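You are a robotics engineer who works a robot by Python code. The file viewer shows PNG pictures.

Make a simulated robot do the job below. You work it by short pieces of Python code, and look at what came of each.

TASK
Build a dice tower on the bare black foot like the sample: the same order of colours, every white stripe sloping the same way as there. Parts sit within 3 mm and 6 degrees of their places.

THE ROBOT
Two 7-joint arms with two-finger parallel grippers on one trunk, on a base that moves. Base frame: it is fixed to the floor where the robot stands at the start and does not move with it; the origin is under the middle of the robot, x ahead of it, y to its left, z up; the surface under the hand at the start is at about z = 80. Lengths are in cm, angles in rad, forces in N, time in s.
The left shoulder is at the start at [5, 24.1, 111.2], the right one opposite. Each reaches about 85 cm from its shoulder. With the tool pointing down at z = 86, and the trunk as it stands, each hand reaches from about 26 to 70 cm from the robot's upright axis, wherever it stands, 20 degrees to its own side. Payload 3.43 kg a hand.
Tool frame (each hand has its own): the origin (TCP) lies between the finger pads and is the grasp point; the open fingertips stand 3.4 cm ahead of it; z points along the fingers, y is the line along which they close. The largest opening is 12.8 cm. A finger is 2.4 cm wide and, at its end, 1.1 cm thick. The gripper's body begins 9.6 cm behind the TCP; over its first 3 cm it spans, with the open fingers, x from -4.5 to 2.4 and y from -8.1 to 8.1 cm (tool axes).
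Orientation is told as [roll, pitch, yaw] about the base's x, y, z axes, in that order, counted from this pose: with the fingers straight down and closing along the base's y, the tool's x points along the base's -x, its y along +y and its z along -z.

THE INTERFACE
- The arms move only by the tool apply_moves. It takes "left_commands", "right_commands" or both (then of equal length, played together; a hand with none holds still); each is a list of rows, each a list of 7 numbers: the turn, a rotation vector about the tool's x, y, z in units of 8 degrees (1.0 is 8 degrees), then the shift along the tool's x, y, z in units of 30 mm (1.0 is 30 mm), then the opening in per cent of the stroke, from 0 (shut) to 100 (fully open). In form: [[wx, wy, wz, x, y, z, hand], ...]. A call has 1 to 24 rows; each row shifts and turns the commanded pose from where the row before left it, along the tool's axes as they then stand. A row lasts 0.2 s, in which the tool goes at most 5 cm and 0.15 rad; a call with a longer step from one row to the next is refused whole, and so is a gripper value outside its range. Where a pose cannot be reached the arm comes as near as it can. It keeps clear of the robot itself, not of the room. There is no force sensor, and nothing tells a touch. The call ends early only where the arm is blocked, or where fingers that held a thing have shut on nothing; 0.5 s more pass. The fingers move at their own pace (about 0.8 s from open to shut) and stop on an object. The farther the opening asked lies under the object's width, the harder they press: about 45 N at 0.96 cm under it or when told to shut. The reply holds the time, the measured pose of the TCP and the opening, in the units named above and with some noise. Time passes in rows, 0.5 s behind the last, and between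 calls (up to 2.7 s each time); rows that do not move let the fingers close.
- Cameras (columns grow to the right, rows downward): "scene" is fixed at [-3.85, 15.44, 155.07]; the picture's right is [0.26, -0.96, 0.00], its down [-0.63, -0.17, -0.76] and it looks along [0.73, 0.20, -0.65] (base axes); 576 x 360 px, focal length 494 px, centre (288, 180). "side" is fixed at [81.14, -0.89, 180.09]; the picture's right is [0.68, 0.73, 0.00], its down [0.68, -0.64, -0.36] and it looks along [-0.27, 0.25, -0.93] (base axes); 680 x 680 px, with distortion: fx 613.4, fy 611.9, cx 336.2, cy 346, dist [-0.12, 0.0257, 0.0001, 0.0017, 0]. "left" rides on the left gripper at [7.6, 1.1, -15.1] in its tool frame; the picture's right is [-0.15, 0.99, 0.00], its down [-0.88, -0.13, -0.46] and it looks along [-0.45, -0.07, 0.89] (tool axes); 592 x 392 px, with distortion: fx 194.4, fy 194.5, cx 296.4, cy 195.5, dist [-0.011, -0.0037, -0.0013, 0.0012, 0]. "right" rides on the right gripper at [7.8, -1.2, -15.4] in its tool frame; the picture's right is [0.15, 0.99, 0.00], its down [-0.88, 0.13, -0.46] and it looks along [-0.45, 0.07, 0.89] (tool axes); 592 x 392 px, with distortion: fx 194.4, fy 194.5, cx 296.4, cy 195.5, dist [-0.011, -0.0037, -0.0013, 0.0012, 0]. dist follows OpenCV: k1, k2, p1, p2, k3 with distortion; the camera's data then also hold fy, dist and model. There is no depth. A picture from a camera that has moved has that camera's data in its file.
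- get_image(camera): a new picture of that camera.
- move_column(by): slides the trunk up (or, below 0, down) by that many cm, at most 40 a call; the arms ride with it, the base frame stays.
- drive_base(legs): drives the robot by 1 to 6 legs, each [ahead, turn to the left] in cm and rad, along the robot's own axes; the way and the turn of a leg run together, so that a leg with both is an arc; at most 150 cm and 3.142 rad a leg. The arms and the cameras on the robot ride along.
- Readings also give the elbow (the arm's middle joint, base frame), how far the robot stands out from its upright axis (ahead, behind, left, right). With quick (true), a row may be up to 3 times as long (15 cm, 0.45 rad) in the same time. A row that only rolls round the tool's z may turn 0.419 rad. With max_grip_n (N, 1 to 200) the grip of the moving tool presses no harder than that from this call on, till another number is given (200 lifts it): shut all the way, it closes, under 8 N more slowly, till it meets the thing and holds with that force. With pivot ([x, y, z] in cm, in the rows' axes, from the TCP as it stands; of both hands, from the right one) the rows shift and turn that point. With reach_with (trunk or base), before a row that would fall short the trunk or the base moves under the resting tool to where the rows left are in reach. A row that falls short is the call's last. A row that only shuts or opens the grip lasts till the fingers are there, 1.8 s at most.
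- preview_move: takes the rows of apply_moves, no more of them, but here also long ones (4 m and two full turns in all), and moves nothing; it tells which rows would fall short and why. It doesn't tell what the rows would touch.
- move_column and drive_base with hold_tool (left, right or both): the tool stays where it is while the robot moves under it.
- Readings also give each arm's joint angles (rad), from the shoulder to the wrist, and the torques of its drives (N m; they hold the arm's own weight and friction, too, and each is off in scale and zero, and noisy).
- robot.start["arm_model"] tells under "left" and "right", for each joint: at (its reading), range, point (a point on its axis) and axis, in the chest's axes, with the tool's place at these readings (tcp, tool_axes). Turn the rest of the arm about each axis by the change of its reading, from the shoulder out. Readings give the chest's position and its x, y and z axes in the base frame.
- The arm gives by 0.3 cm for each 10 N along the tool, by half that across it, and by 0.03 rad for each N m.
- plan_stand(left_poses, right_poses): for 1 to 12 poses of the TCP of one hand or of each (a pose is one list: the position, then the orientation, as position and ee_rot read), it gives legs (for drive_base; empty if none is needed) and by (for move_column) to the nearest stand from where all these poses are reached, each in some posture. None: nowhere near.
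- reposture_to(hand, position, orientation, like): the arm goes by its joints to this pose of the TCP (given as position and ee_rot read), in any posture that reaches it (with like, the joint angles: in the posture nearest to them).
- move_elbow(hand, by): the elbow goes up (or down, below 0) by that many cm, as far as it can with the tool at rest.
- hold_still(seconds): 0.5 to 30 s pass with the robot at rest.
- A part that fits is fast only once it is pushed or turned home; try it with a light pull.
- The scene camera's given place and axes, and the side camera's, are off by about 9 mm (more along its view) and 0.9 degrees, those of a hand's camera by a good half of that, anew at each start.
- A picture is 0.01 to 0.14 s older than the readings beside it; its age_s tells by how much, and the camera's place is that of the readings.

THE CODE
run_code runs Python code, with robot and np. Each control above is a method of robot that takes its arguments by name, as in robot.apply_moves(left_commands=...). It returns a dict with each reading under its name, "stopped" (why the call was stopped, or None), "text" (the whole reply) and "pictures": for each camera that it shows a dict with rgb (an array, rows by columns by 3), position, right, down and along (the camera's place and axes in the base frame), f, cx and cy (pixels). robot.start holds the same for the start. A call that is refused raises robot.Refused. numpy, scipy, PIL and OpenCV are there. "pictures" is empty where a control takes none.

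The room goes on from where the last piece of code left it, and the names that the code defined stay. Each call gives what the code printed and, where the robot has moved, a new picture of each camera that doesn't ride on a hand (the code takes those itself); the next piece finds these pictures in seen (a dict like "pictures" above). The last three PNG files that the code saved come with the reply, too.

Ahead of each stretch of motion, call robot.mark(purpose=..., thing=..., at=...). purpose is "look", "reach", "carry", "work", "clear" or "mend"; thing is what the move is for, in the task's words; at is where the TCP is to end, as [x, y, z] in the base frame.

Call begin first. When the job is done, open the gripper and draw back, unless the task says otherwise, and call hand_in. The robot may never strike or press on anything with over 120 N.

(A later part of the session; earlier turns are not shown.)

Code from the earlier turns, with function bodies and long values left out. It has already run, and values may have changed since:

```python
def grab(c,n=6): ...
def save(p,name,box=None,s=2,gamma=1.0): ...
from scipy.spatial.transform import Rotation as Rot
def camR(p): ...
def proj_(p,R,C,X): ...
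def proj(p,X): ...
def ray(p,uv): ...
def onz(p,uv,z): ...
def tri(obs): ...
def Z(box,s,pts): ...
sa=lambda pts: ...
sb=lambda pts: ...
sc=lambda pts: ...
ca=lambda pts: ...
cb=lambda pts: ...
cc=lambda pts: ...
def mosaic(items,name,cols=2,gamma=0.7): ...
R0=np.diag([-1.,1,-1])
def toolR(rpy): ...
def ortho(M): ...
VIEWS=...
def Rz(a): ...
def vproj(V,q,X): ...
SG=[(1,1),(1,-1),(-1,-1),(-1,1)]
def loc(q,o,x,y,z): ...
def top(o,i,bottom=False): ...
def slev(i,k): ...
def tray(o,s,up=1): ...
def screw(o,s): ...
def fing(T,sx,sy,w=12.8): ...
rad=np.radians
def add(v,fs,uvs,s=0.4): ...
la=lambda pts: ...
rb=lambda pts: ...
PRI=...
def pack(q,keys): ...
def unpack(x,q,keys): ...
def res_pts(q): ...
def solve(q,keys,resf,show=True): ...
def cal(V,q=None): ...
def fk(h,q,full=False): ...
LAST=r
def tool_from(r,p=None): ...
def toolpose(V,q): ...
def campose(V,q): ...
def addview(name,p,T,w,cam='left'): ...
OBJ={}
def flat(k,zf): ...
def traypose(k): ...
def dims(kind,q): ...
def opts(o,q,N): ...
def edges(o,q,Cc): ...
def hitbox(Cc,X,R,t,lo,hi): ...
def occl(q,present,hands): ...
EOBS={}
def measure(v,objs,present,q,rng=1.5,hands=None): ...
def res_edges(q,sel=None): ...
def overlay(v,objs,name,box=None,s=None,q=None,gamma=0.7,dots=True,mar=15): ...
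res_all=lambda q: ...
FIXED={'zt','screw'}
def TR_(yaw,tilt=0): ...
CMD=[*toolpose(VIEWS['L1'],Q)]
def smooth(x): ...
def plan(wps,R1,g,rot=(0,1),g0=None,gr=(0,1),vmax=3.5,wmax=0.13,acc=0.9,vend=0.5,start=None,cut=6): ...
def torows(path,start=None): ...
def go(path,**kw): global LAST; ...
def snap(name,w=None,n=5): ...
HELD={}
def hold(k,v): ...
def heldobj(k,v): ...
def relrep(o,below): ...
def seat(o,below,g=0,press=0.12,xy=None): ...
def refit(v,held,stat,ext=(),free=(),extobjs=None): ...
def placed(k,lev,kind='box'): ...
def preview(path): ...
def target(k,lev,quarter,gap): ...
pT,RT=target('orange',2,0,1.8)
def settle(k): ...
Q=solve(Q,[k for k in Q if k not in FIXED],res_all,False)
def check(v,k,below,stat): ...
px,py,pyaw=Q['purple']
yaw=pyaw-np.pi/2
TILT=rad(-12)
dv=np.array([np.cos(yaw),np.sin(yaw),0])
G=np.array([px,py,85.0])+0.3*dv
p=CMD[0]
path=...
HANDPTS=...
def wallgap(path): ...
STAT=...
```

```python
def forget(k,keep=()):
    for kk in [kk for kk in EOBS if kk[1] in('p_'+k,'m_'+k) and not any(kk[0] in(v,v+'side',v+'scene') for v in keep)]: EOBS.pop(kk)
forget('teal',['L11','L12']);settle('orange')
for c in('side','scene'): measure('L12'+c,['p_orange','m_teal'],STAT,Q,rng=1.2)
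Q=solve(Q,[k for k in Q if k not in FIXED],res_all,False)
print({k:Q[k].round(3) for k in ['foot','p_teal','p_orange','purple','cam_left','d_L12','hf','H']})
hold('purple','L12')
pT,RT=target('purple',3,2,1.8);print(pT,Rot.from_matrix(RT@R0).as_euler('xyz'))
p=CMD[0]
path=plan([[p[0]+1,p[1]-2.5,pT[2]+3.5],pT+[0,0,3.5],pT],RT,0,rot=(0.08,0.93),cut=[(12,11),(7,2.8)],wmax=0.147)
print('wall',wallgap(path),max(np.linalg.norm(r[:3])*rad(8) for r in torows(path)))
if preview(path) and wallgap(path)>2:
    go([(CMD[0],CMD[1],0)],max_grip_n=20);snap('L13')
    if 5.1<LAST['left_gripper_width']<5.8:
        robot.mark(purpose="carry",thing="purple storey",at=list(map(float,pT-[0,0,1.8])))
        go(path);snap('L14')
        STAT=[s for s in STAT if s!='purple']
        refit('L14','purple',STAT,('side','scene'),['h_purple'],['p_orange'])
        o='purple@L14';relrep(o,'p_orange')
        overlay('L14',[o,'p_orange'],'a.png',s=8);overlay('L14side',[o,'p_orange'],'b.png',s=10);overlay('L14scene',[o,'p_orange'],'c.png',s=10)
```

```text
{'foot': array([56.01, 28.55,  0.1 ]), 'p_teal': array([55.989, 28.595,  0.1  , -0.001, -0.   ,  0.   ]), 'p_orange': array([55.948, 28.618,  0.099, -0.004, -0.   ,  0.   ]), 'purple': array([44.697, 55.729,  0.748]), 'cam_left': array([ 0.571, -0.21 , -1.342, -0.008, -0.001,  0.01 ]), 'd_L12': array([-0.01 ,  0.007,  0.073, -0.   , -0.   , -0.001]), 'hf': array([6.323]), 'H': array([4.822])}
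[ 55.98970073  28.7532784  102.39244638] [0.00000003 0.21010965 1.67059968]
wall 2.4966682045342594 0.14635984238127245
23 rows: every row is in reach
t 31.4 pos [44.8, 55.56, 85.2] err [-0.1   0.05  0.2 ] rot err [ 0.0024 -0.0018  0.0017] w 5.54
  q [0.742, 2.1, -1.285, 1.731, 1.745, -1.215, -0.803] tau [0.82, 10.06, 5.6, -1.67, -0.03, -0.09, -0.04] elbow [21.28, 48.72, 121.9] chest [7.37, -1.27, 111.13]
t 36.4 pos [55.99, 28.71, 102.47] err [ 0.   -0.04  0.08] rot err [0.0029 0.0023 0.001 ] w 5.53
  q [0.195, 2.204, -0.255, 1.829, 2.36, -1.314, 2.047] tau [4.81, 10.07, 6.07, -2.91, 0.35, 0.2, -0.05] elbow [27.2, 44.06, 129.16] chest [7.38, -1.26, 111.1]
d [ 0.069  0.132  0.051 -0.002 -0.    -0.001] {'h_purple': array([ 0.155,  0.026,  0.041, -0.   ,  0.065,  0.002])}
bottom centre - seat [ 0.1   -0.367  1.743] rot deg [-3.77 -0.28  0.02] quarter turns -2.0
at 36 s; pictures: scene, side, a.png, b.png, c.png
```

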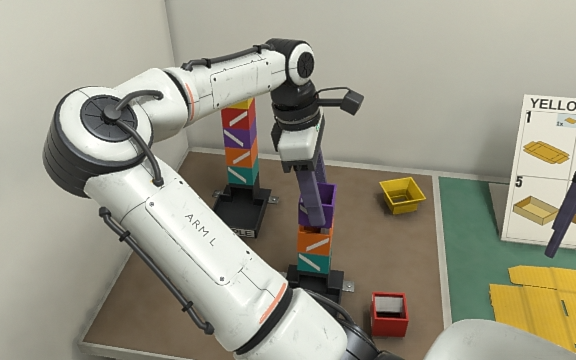

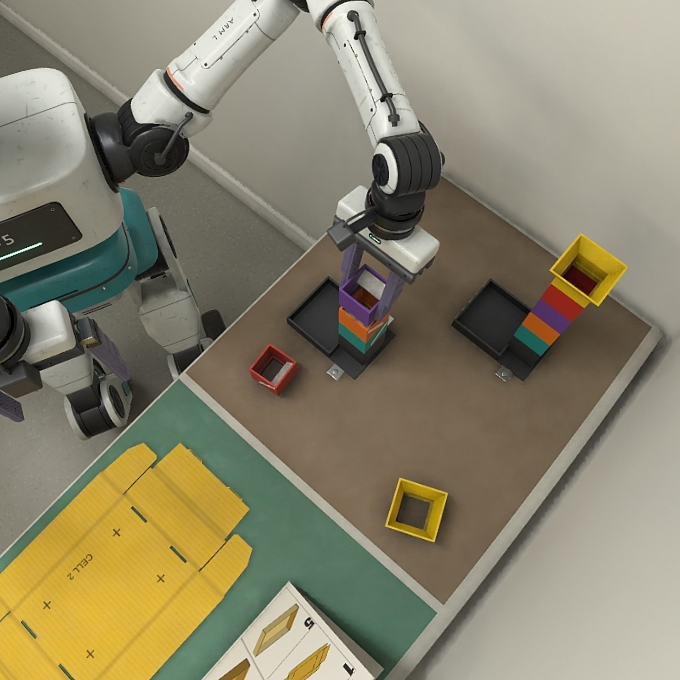

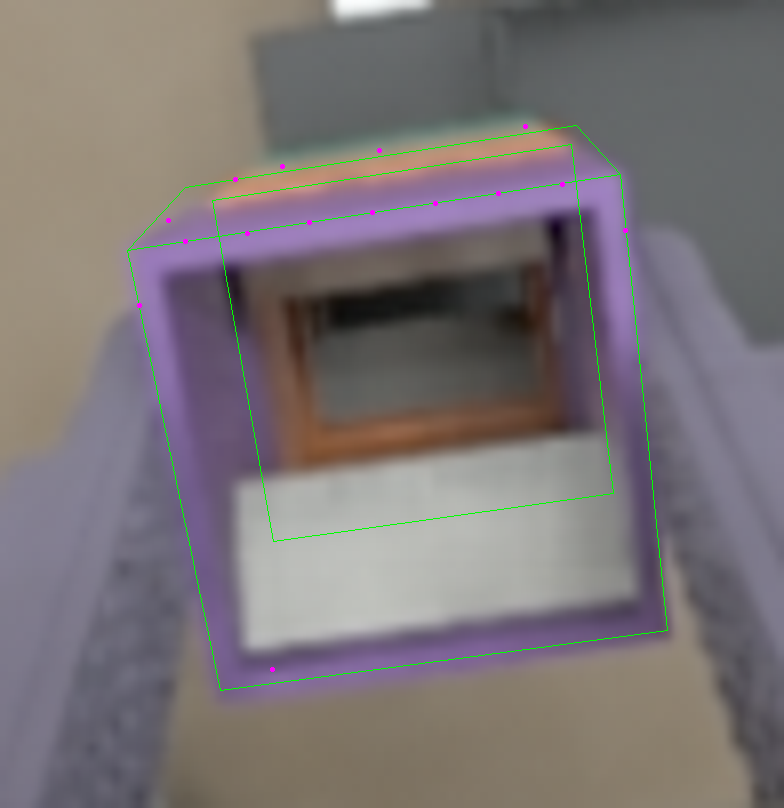

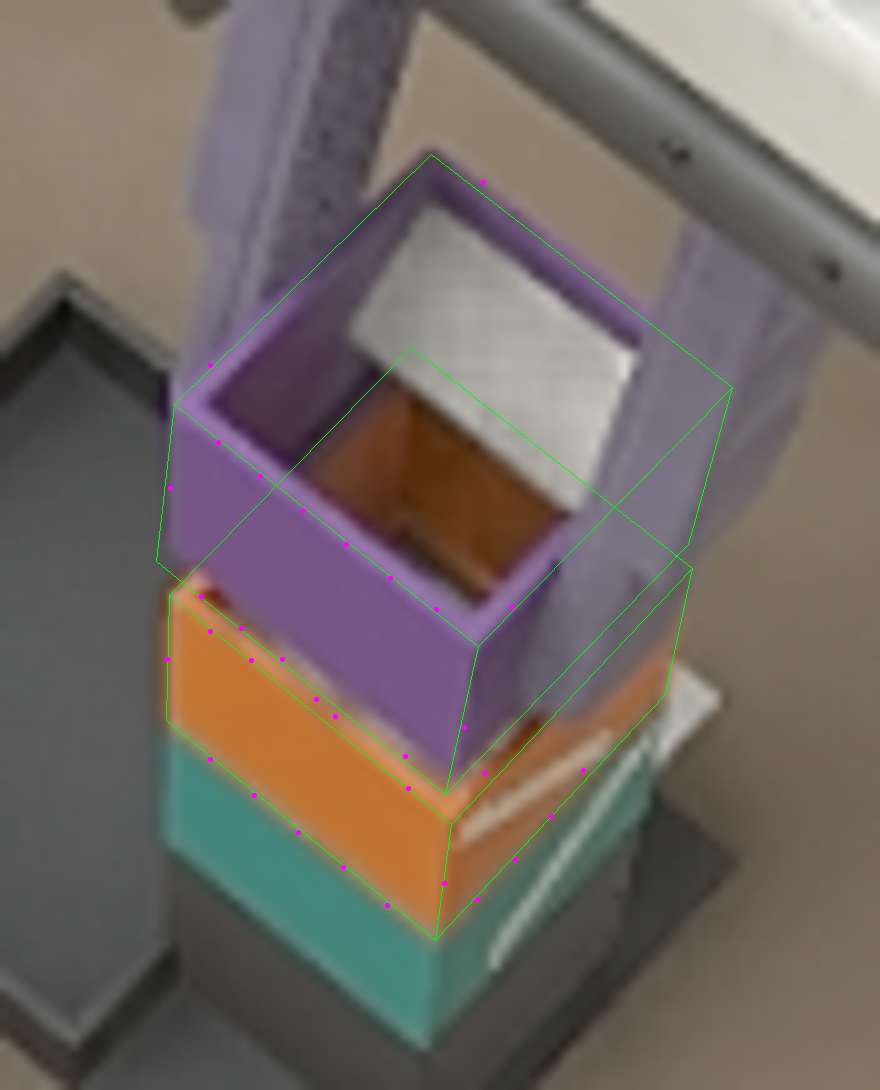

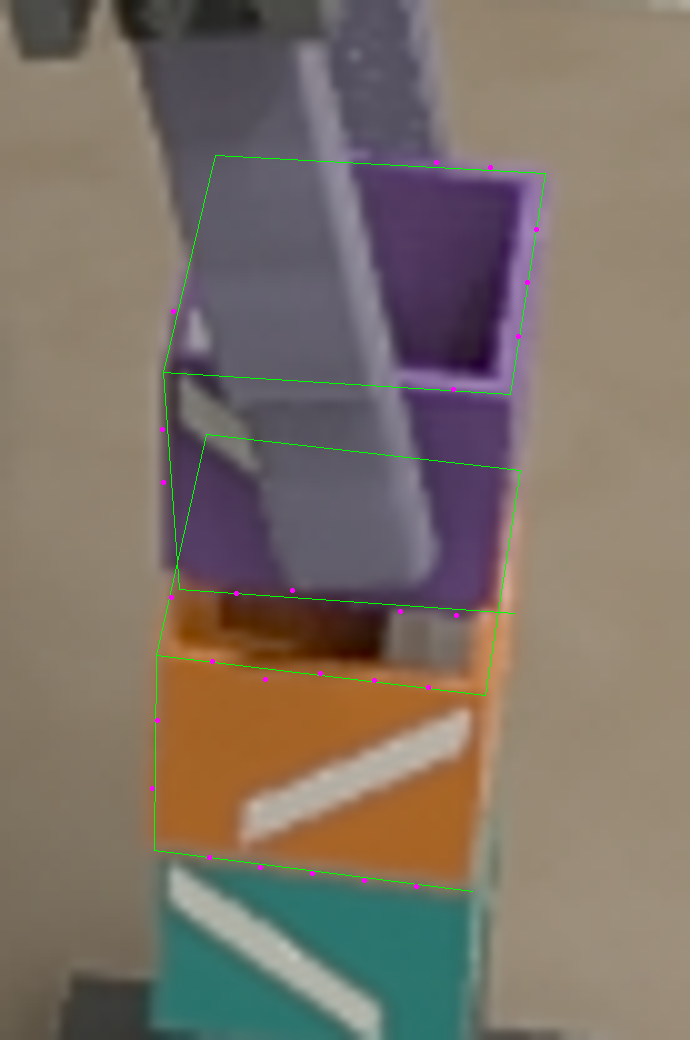

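```python
_edges=edges
def edges(o,q,Cc,th=0.19):
    kind,f=OBJ[o];R,t=f(q);D=dims(kind,q);c=R.T@(Cc-t);E=[]
    s=q['W'][0]/q['Wy'][0] if kind=='fun' else 1
    fv=[]
    for i in range(4):
        a=np.array(SG[i]+(0,),float);b=np.array(SG[(i+1)%4]+(0,),float);n=(a+b)/2
        fv.append((c@n-abs(D@n)*s)/np.linalg.norm(c))
    for i in range(4):
        a=np.array(SG[i]+(0,),float);b=np.array(SG[(i+1)%4]+(0,),float);n=(a+b)/2;dn=np.array([0,0,-1.])
        if kind=='tray':
            if i>0:E.append((a,b,-n*0.3/D))
            continue
        if kind!='mid': E.append((a,b,-n*0.3/D))
        if kind!='foot' and fv[i]>th: E.append((a*s+dn,b*s+dn,None))
        if max(fv[i],fv[i-1])>th and not(0<min(fv[i],fv[i-1])<0.12):
            E.append((a*s+dn*(0.6 if kind=='fun' else 0),a*s+dn*(0.7 if kind=='foot' else 1),None))
    return E
def refit(v,held,stat,ext=(),free=(),extobjs=None,rgs=(1.5,1.0),skip=()):
    for rg in rgs:
        os_=[heldobj(held,v)] if held else []
        for s in skip: EOBS.pop((v,s),None)
        measure(v,[s for s in stat if s not in skip]+os_,stat+os_,Q,rng=rg)
        for c in ext: measure(v+c,os_+list(extobjs or []),stat+os_,Q,rng=min(rg,1.2))
        Q.update(solve(Q,['d_'+v]+list(free),lambda q:res_edges(q,lambda vv,oo:vv in(v,v+'side',v+'scene')),False))
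    print('d',Q['d_'+v].round(3),{k:Q[k].round(3) for k in free})
Q['h_purple']=PRI['h_purple'][0].copy();Q['d_L14']=np.zeros(6);print(Q['h_purple'])
refit('L14','purple',STAT,('side','scene'),['h_purple'],['p_orange'],skip=['p_orange','m_teal'])
relrep(o,'p_orange')
overlay('L14',[o,'p_orange'],'a.png',s=8);overlay('L14side',[o,'p_orange'],'b.png',s=10);overlay('L14scene',[o,'p_orange'],'c.png',s=10)
```

```text
[ 0.21984245  0.         -0.05334438  0.          0.          0.        ]
d [ 0.034  0.107  0.012 -0.001 -0.002 -0.   ] {'h_purple': array([ 0.181,  0.024, -0.124, -0.   ,  0.011,  0.   ])}
bottom centre - seat [ 0.044 -0.12   1.861] rot deg [-0.64 -0.04  0.15] quarter turns -2.0
at 36 s; pictures: a.png, b.png, c.png
```

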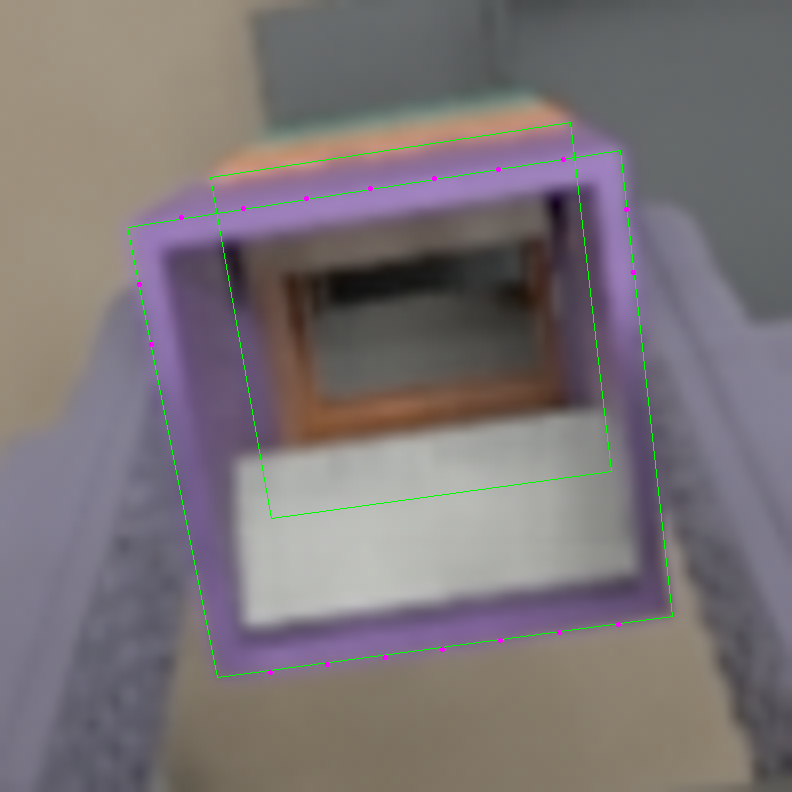

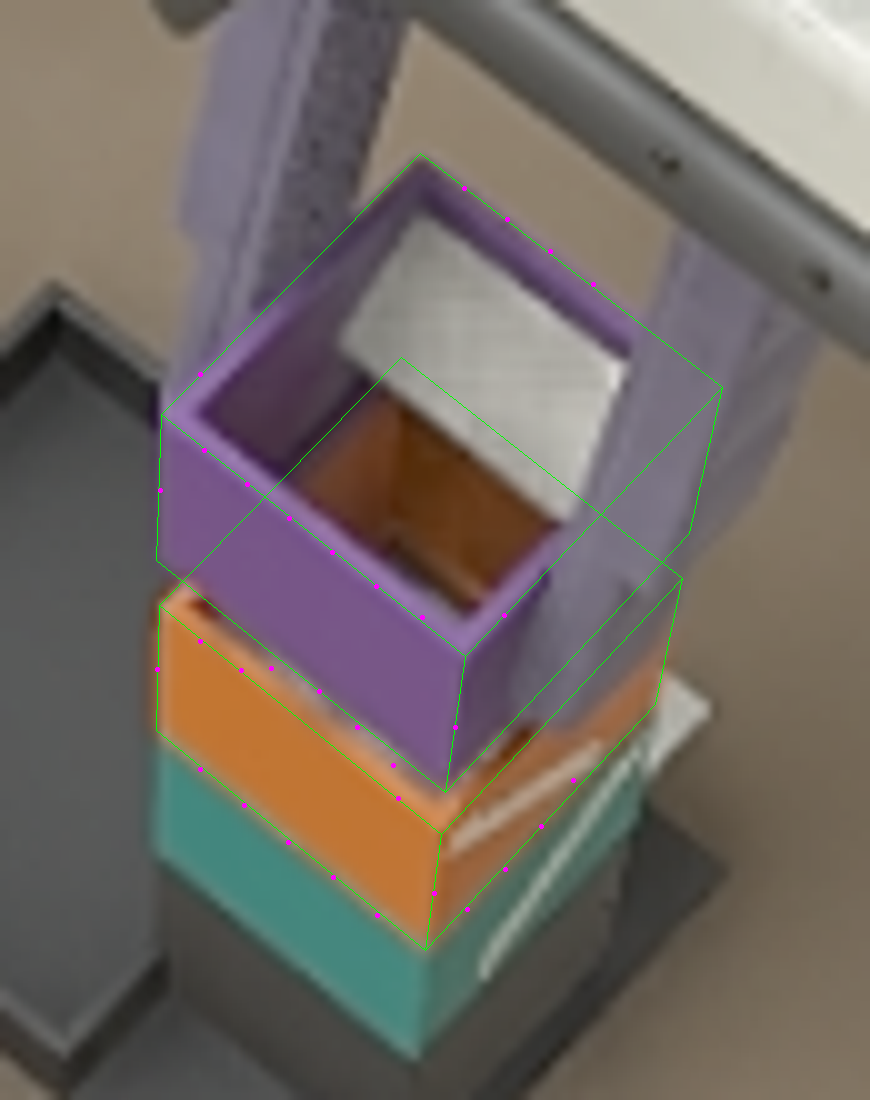

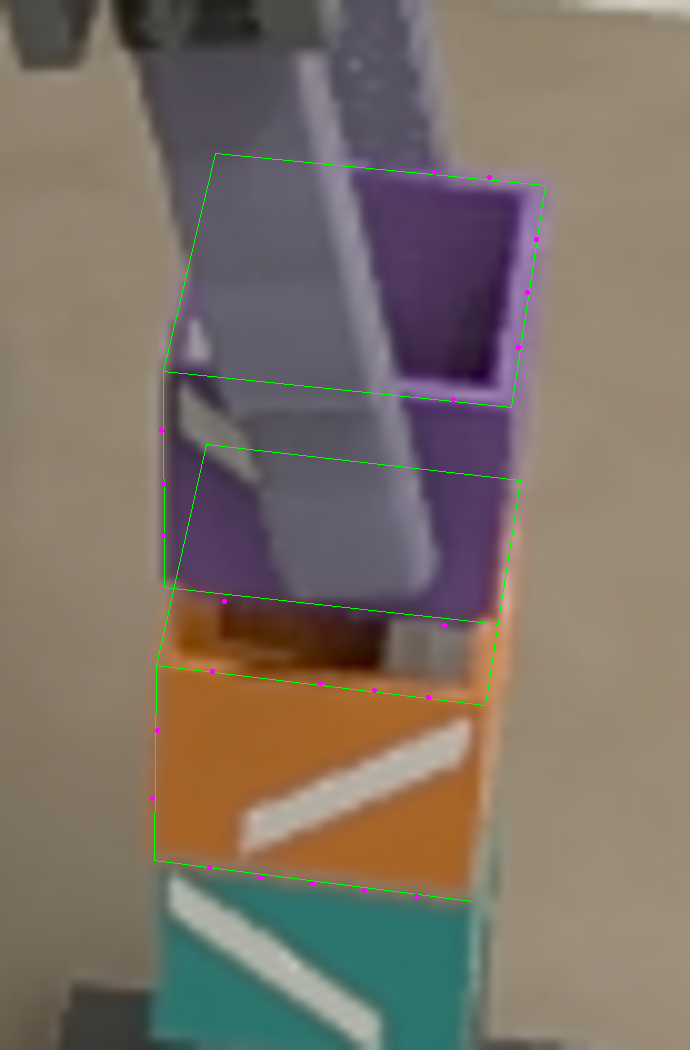

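```python
PRI['h_purple']=(PRI['h_purple'][0],np.array([.1,.06,.1,.004,.004,.004]))
refit('L14','purple',STAT,('side','scene'),['h_purple'],['p_orange'],skip=['p_orange','m_teal'],rgs=(1.0,))
seat('purple@L14','p_orange',press=0.12,xy=(Q['p_orange'][:2]+Q['foot'][:2])/2);snap('L15')
STAT=[s for s in STAT if s!='p_orange']+['m_orange']
check('L15','purple','orange',STAT)
```

```text
d [ 0.037  0.109  0.02  -0.001 -0.002 -0.   ] {'h_purple': array([ 0.18 ,  0.03 , -0.124,  0.   ,  0.002, -0.001])}
bottom centre - seat [ 0.037 -0.073  1.868] rot deg [-0.1   0.03  0.21] quarter turns -2.0
t 37.7 pos [55.89, 28.67, 100.5] err [-0.09 -0.11  0.1 ] rot err [0.0001 0.0026 0.0047] w 5.53
  q [0.197, 2.182, -0.29, 1.855, 2.328, -1.271, 2.051] tau [5.27, 9.88, 5.6, -2.64, 0.28, 0.13, -0.04] elbow [27.84, 44.17, 128.58] chest [7.37, -1.27, 111.1]
d [ 0.041  0.149  0.023  0.     0.001 -0.001] {'h_purple': array([ 0.186,  0.026, -0.14 , -0.   , -0.001,  0.   ])}
bottom centre - seat [ 0.027  0.043 -0.   ] rot deg [0.14 0.12 0.12] quarter turns -2.0
at 38 s; pictures: scene, side, a.png, b.png, c.png
```

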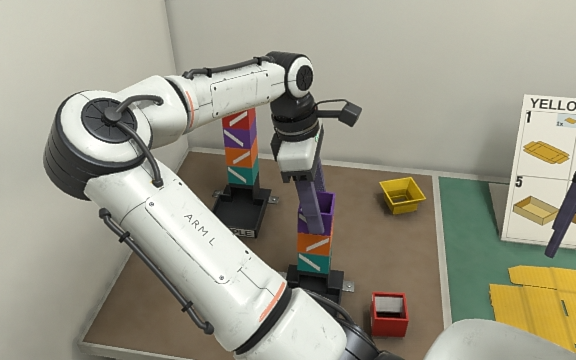

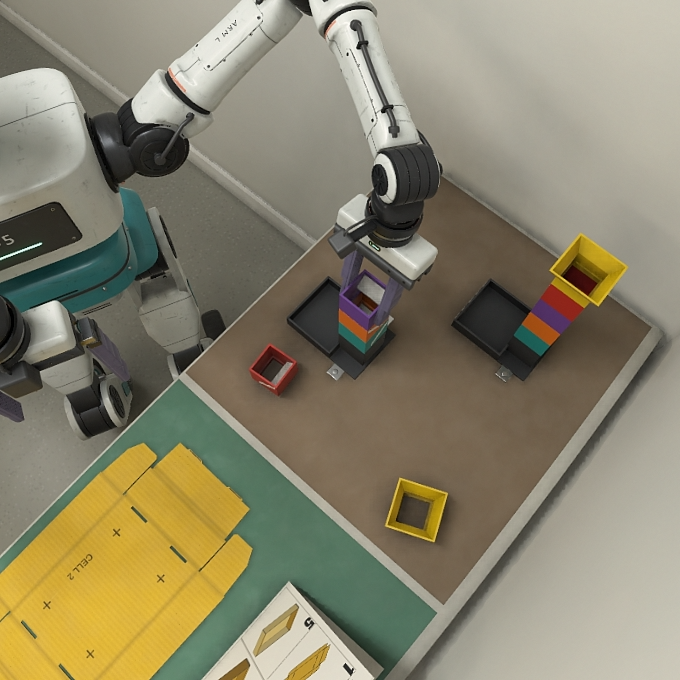

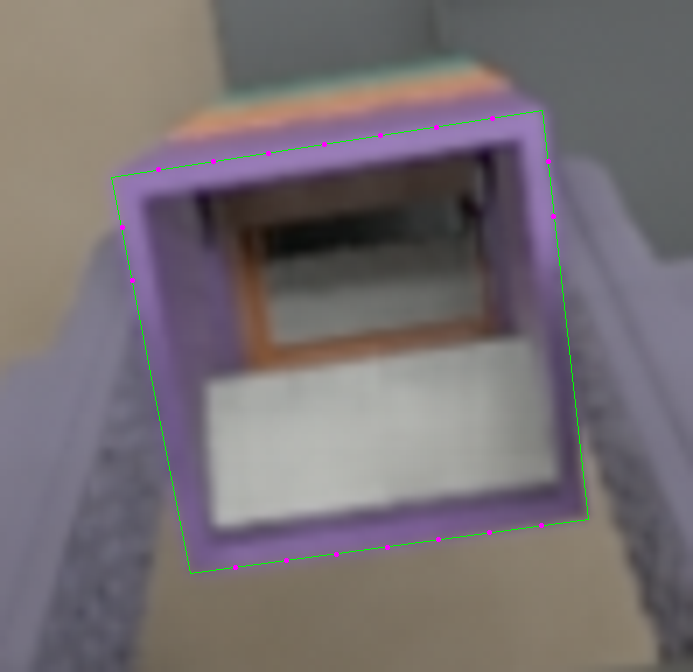

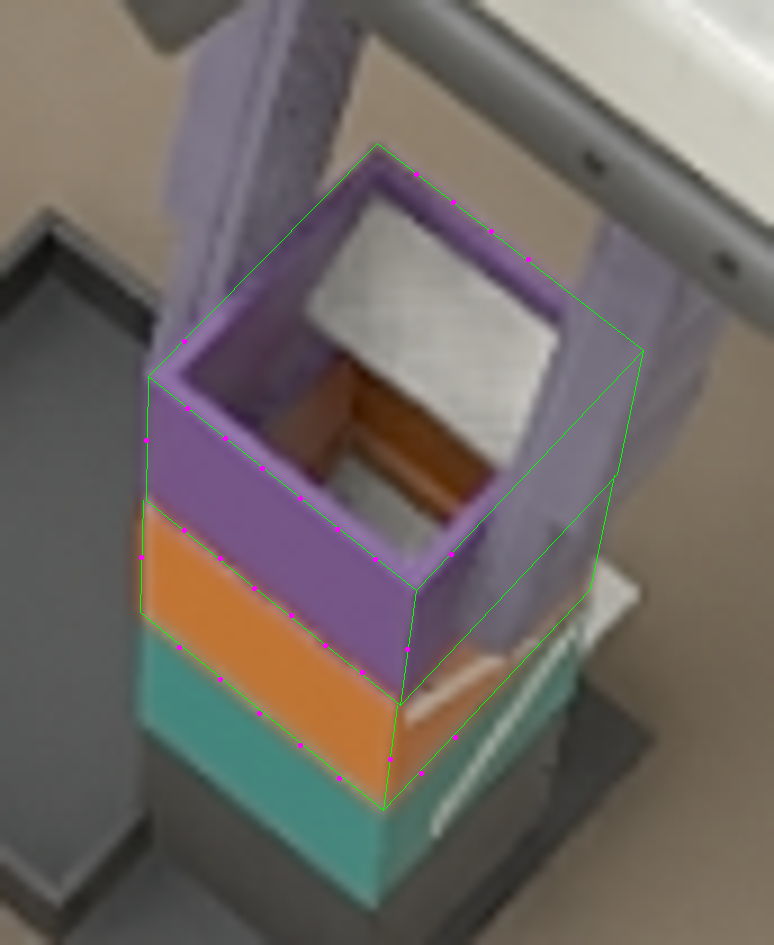

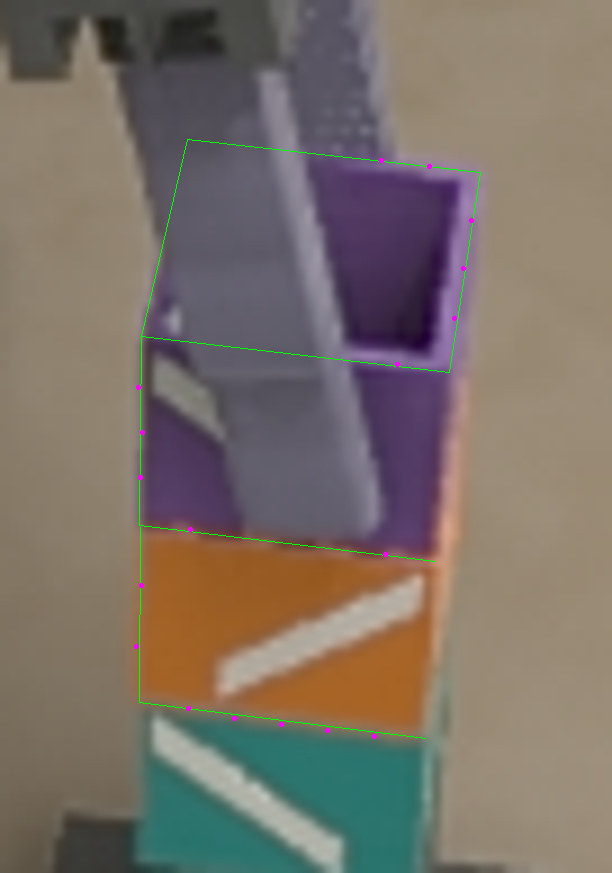

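```python
rx,ry,ryaw=Q['red'];yaw=ryaw+np.pi/2
G=np.array([rx,ry,84.9]);p=CMD[0];out=Rz(Q['foot'][2])@[0,-1,0]
path=[(CMD[0],CMD[1],66)]+plan([p+4*out+[0,0,6],G+[0,0,18],G],TR_(yaw),66,rot=(0.12,0.6),cut=[(4,4),(7.5,10)],wmax=0.145)
def towergap(path,ztop,w=8.4):
    pts=[[sx,s*(w/2+t),z] for sx in(-1.2,0,1.2) for s in(1,-1) for t in(0,1.5) for z in np.linspace(-9.6,3.4,8)]
    pts+=[[sx,sy,z] for sx in(-5.5,2.6) for sy in np.linspace(-8.3,8.3,9) for z in(-9.6,-13,-16)]+HANDPTS.tolist()
    pts=np.array(pts);g=[]
    for p,R,_ in path:
        X=(pts@R.T+p-[*Q['foot'][:2],0])@Rz(Q['foot'][2])
        d=np.maximum(np.c_[abs(X[:,:2])-2.8,X[:,2]-ztop],0);g.append(np.linalg.norm(d,axis=1).min())
    return np.round(g,1)
tg=towergap(path,100.7);print(tg)
if preview(path) and tg.min()>1.1:
    robot.mark(purpose="clear",thing="purple storey",at=list(map(float,p+4*out+[0,0,5])))
    go(path[:1]);snap('L16')
    robot.mark(purpose="reach",thing="red storey",at=list(map(float,G)))
    go(path[1:]);snap('L17')
    placed('purple',3);STAT=STAT+['p_purple']
    refit('L16',None,STAT,('side','scene'),['p_purple','p_orange','p_teal'],['p_purple','m_orange','m_teal'])
    refit('L17',None,STAT,(),[])
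    pt,Rt=toolpose(VIEWS['L17'],Q);print('red in tool',Rt.T@(OBJ['red'][1](Q)[1]-pt))
    overlay('L17',['red'],'a.png',(100,0,500,270),3.5)
```

```text
[1.4 1.4 1.4 1.3 2.6 4.7 6.7 8.1 7.5 5.5 4.8 4.8 4.8 4.8 4.8]
15 rows: every row is in reach
t 38.5 pos [55.9, 28.66, 100.49] err [-0.08 -0.12  0.09] rot err [-0.0018  0.0015 -0.0021] w 8.42
  q [0.195, 2.178, -0.288, 1.854, 2.327, -1.274, 2.042] tau [5.0, 10.58, 5.74, -2.65, 0.33, 0.17, -0.01] elbow [27.91, 44.28, 128.42] chest [7.37, -1.27, 111.09]
t 41.8 pos [49.99, 13.9, 85.0] err [-0.21 -0.07  0.1 ] rot err [ 0.0012 -0.0008  0.    ] w 8.42
  q [-0.59, 2.429, 0.216, 2.234, 1.913, -0.763, 3.011] tau [8.94, 4.05, 3.75, -1.24, 0.18, 0.08, -0.07] elbow [41.08, 33.33, 129.79] chest [7.36, -1.28, 111.09]
d [ 0.094  0.128 -0.002 -0.     0.    -0.001] {'p_purple': array([55.968, 28.646,  0.093, -0.019,  0.003, -0.001]), 'p_orange': array([55.94 , 28.593,  0.103, -0.004, -0.   , -0.   ]), 'p_teal': array([55.988, 28.577,  0.104,  0.   , -0.   ,  0.   ])}
d [ 0.043  0.108 -0.084  0.001  0.    -0.002] {}
red in tool [ 0.041999   -0.08957616 -0.45881776]
at 42 s; pictures: scene, side, a.png
```

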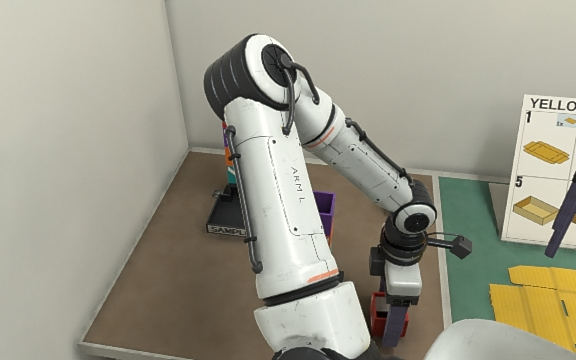

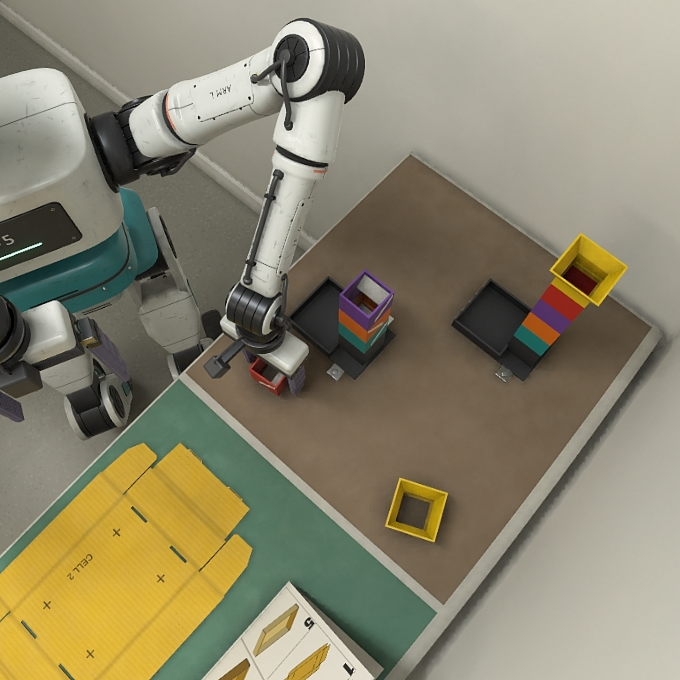

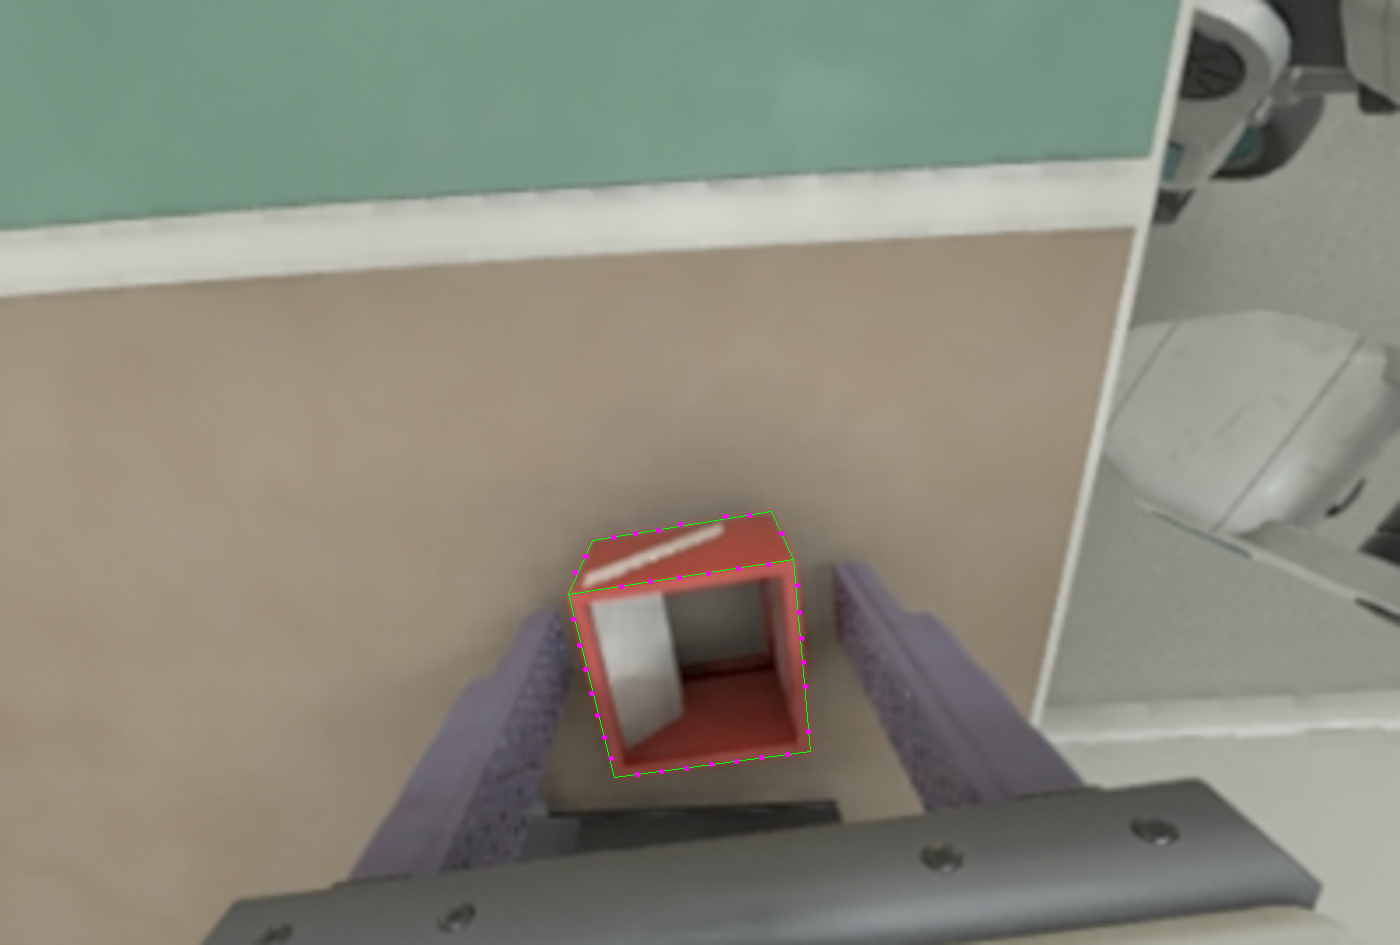

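```python
settle('purple')
measure('L17side',['p_purple','m_orange','m_teal'],STAT,Q,rng=1.2)
Q=solve(Q,[k for k in Q if k not in FIXED],res_all,False)
print({k:Q[k].round(3) for k in ['foot','p_teal','p_orange','p_purple','cam_left','d_L17','hf','H']})
hold('red','L17');PRI['h_red']=(PRI['h_red'][0],np.array([.1,.06,.1,.004,.006,.004]))
pT,RT=target('red',4,-1,1.8);print(pT,Rot.from_matrix(RT@R0).as_euler('xyz'))
p=CMD[0]
path=plan([[p[0],p[1],pT[2]+3.5],pT+[0,0,3.2],pT],RT,0,rot=(0.05,0.88),cut=[(10,8),(7,2.6)],wmax=0.145)
def partgap(path,k,ztop):
    D=dims(OBJ[k][0],Q);pts=np.array([[a*D[0],b*D[1],z] for a in np.linspace(-1,1,5) for b in np.linspace(-1,1,5) for z in(0,-D[2]-.6)])@HELD[k].T+Q['h_'+k][:3];g=[]
    for p,R,_ in path:
        X=(pts@R.T+p-[*Q['foot'][:2],0])@Rz(Q['foot'][2])
        g.append(np.linalg.norm(np.maximum(np.c_[abs(X[:,:2])-2.8,X[:,2]-ztop],0),axis=1).min())
    return np.round(g,1)
tg=towergap(path,100.7,5.6);pg=partgap(path,'red',100.7);print(tg,pg)
if preview(path) and tg.min()>2 and pg[:-3].min()>2.2:
    go([(CMD[0],CMD[1],0)],max_grip_n=20);snap('L18')
    if 5.1<LAST['left_gripper_width']<5.8:
        robot.mark(purpose="carry",thing="red storey",at=list(map(float,pT-[0,0,1.8])))
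        go(path);snap('L19')
        STAT=[s for s in STAT if s!='red']
        refit('L19','red',STAT,('side','scene'),['h_red'],['p_purple'])
        o='red@L19';relrep(o,'p_purple')
        overlay('L19',[o,'p_purple'],'a.png',s=8);overlay('L19side',[o,'p_purple'],'b.png',s=10);overlay('L19scene',[o,'p_purple'],'c.png',s=10)
```

```text
{'foot': array([56.008, 28.526,  0.1  ]), 'p_teal': array([55.989, 28.565,  0.101, -0.   , -0.   ,  0.   ]), 'p_orange': array([55.949, 28.589,  0.099, -0.008, -0.   ,  0.   ]), 'p_purple': array([55.967, 28.621,  0.093, -0.002,  0.   ,  0.   ]), 'cam_left': array([ 0.549, -0.229, -1.356, -0.007, -0.001,  0.011]), 'd_L17': array([ 0.019,  0.066, -0.082,  0.001,  0.   , -0.001]), 'hf': array([6.338]), 'H': array([4.823])}
[ 56.03303572  28.52826775 106.85362674] [-0.         -0.00107094  0.09954437]
[ 4.7  4.9  5.6  6.6  8.2  9.8 10.5  9.9  8.9  8.   7.2  6.4  6.1  5.9  5.5  4.6  3.5  2.8] [8.3 8.3 8.5 8.9 9.1 9.2 9.  8.4 7.7 6.7 5.9 5.1 4.6 4.4 3.9 3.1 2.  1.2]
18 rows: every row is in reach
t 43.9 pos [50.0, 13.9, 85.02] err [-0.2  -0.07  0.12] rot err [ 0.0012 -0.0008  0.002 ] w 5.52
  q [-0.59, 2.429, 0.218, 2.234, 1.913, -0.764, 3.011] tau [8.55, 4.53, 4.03, -1.34, 0.12, 0.08, -0.03] elbow [41.08, 33.33, 129.79] chest [7.37, -1.27, 111.09]
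t 47.9 pos [56.03, 28.53, 106.69] err [-0.    0.   -0.16] rot err [ 0.0031 -0.0006  0.0015] w 5.52
  q [-0.044, 1.943, 0.377, 1.787, 2.012, -1.789, 0.798] tau [6.64, 10.11, 6.21, -1.82, 0.14, 0.08, 0.0] elbow [32.36, 45.73, 122.82] chest [7.37, -1.26, 111.11]
d [-0.013  0.018  0.011  0.001 -0.    -0.   ] {'h_red': array([ 0.015,  0.002, -0.448, -0.   ,  0.007,  0.   ])}
bottom centre - seat [-0.052 -0.103  1.651] rot deg [0.21 0.4  0.51] quarter turns -1.0
at 48 s; pictures: scene, side, a.png, b.png, c.png
```

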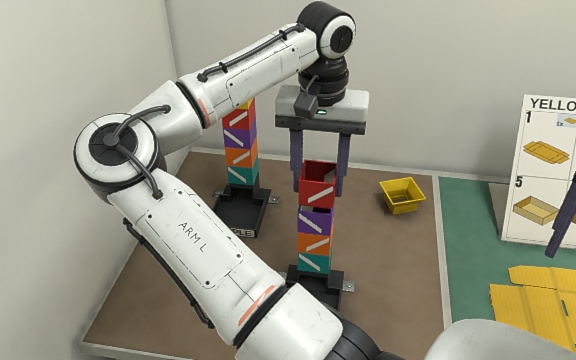

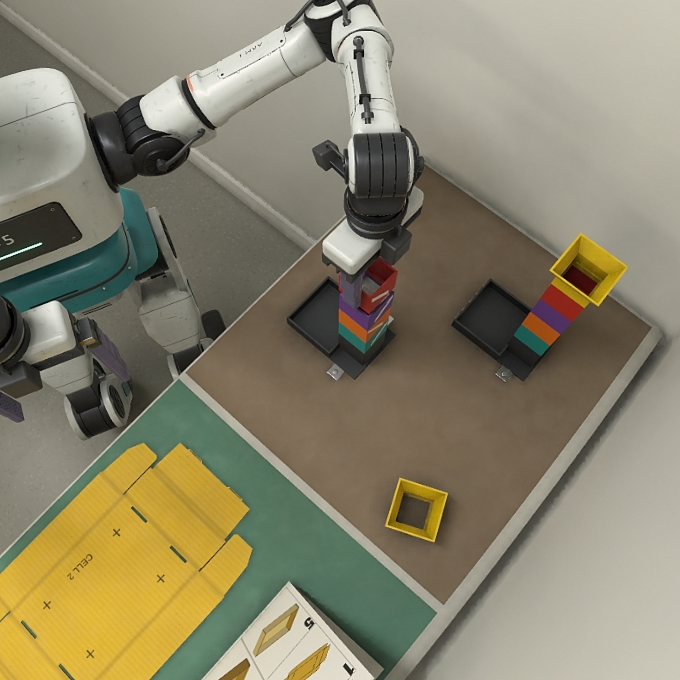

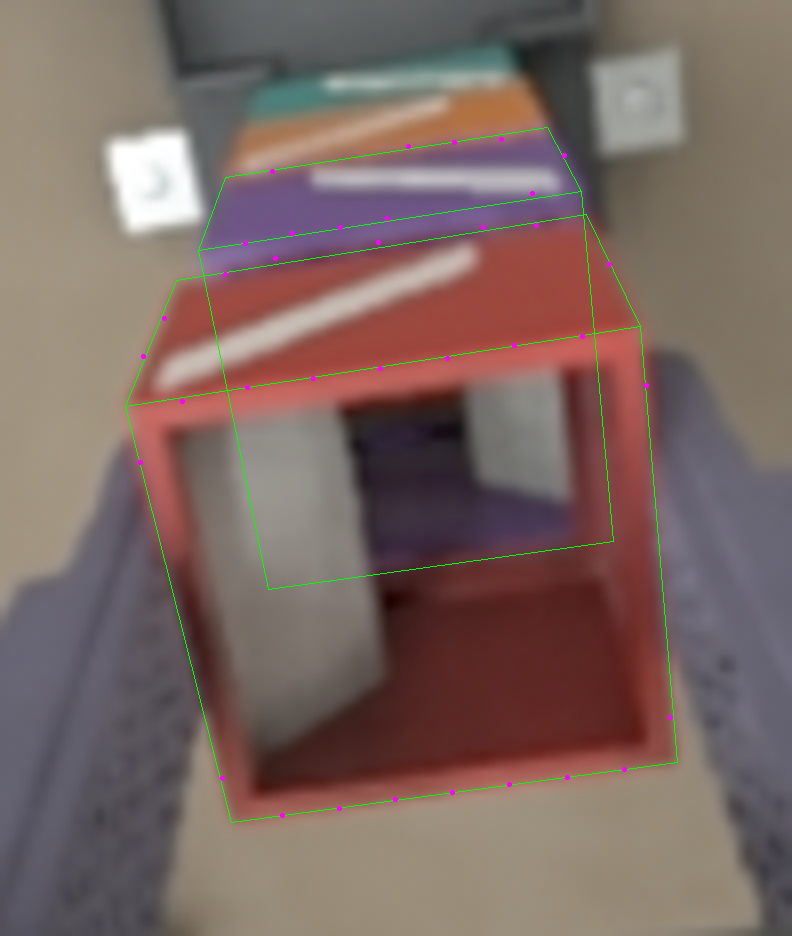

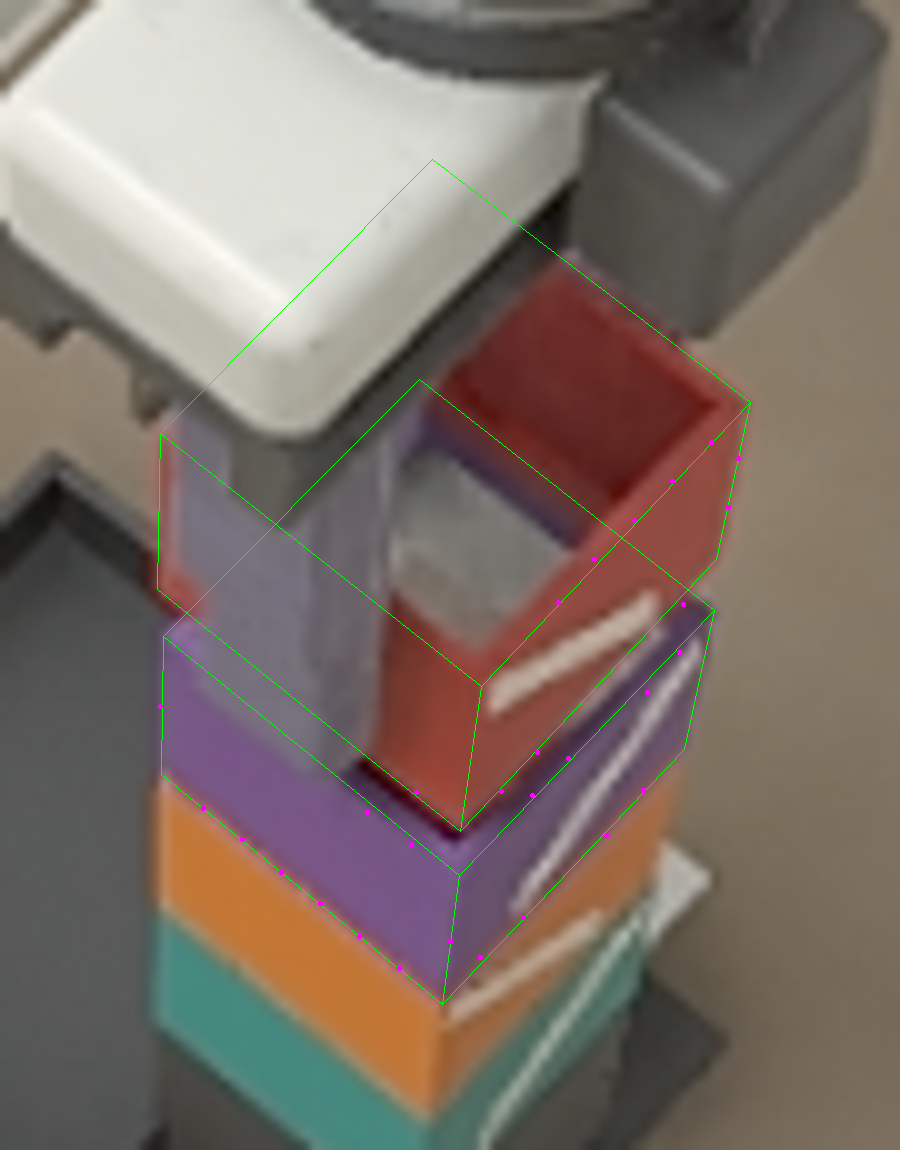

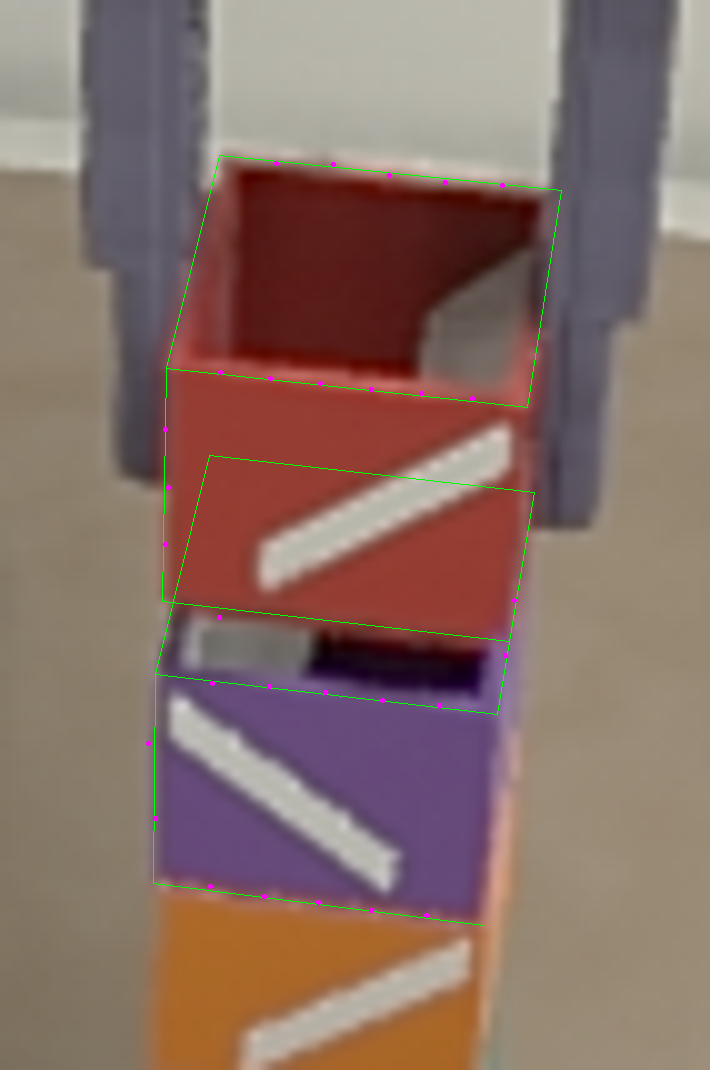

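```python
seat('red@L19','p_purple',press=0.12,xy=(Q['p_purple'][:2]+Q['foot'][:2])/2);snap('L20')
STAT=[s for s in STAT if s!='p_purple']+['m_purple']
check('L20','red','purple',STAT)
```

```text
bottom centre - seat [-0.052 -0.103  1.651] rot deg [0.21 0.4  0.51] quarter turns -1.0
t 49.4 pos [56.0, 28.59, 105.16] err [-0.07 -0.01  0.08] rot err [0.0022 0.0008 0.0014] w 5.52
  q [-0.035, 1.904, 0.353, 1.82, 1.976, -1.768, 0.801] tau [6.49, 10.14, 6.15, -1.53, 0.05, 0.09, -0.03] elbow [32.55, 46.28, 121.98] chest [7.37, -1.27, 111.11]
d [-0.002  0.009 -0.018  0.001 -0.002 -0.   ] {'h_red': array([-0.011, -0.003, -0.412, -0.001,  0.005,  0.   ])}
bottom centre - seat [ 0.058 -0.072  0.011] rot deg [-0.07 -0.16  0.01] quarter turns -1.0
at 49 s; pictures: scene, side, a.png, b.png, c.png
```

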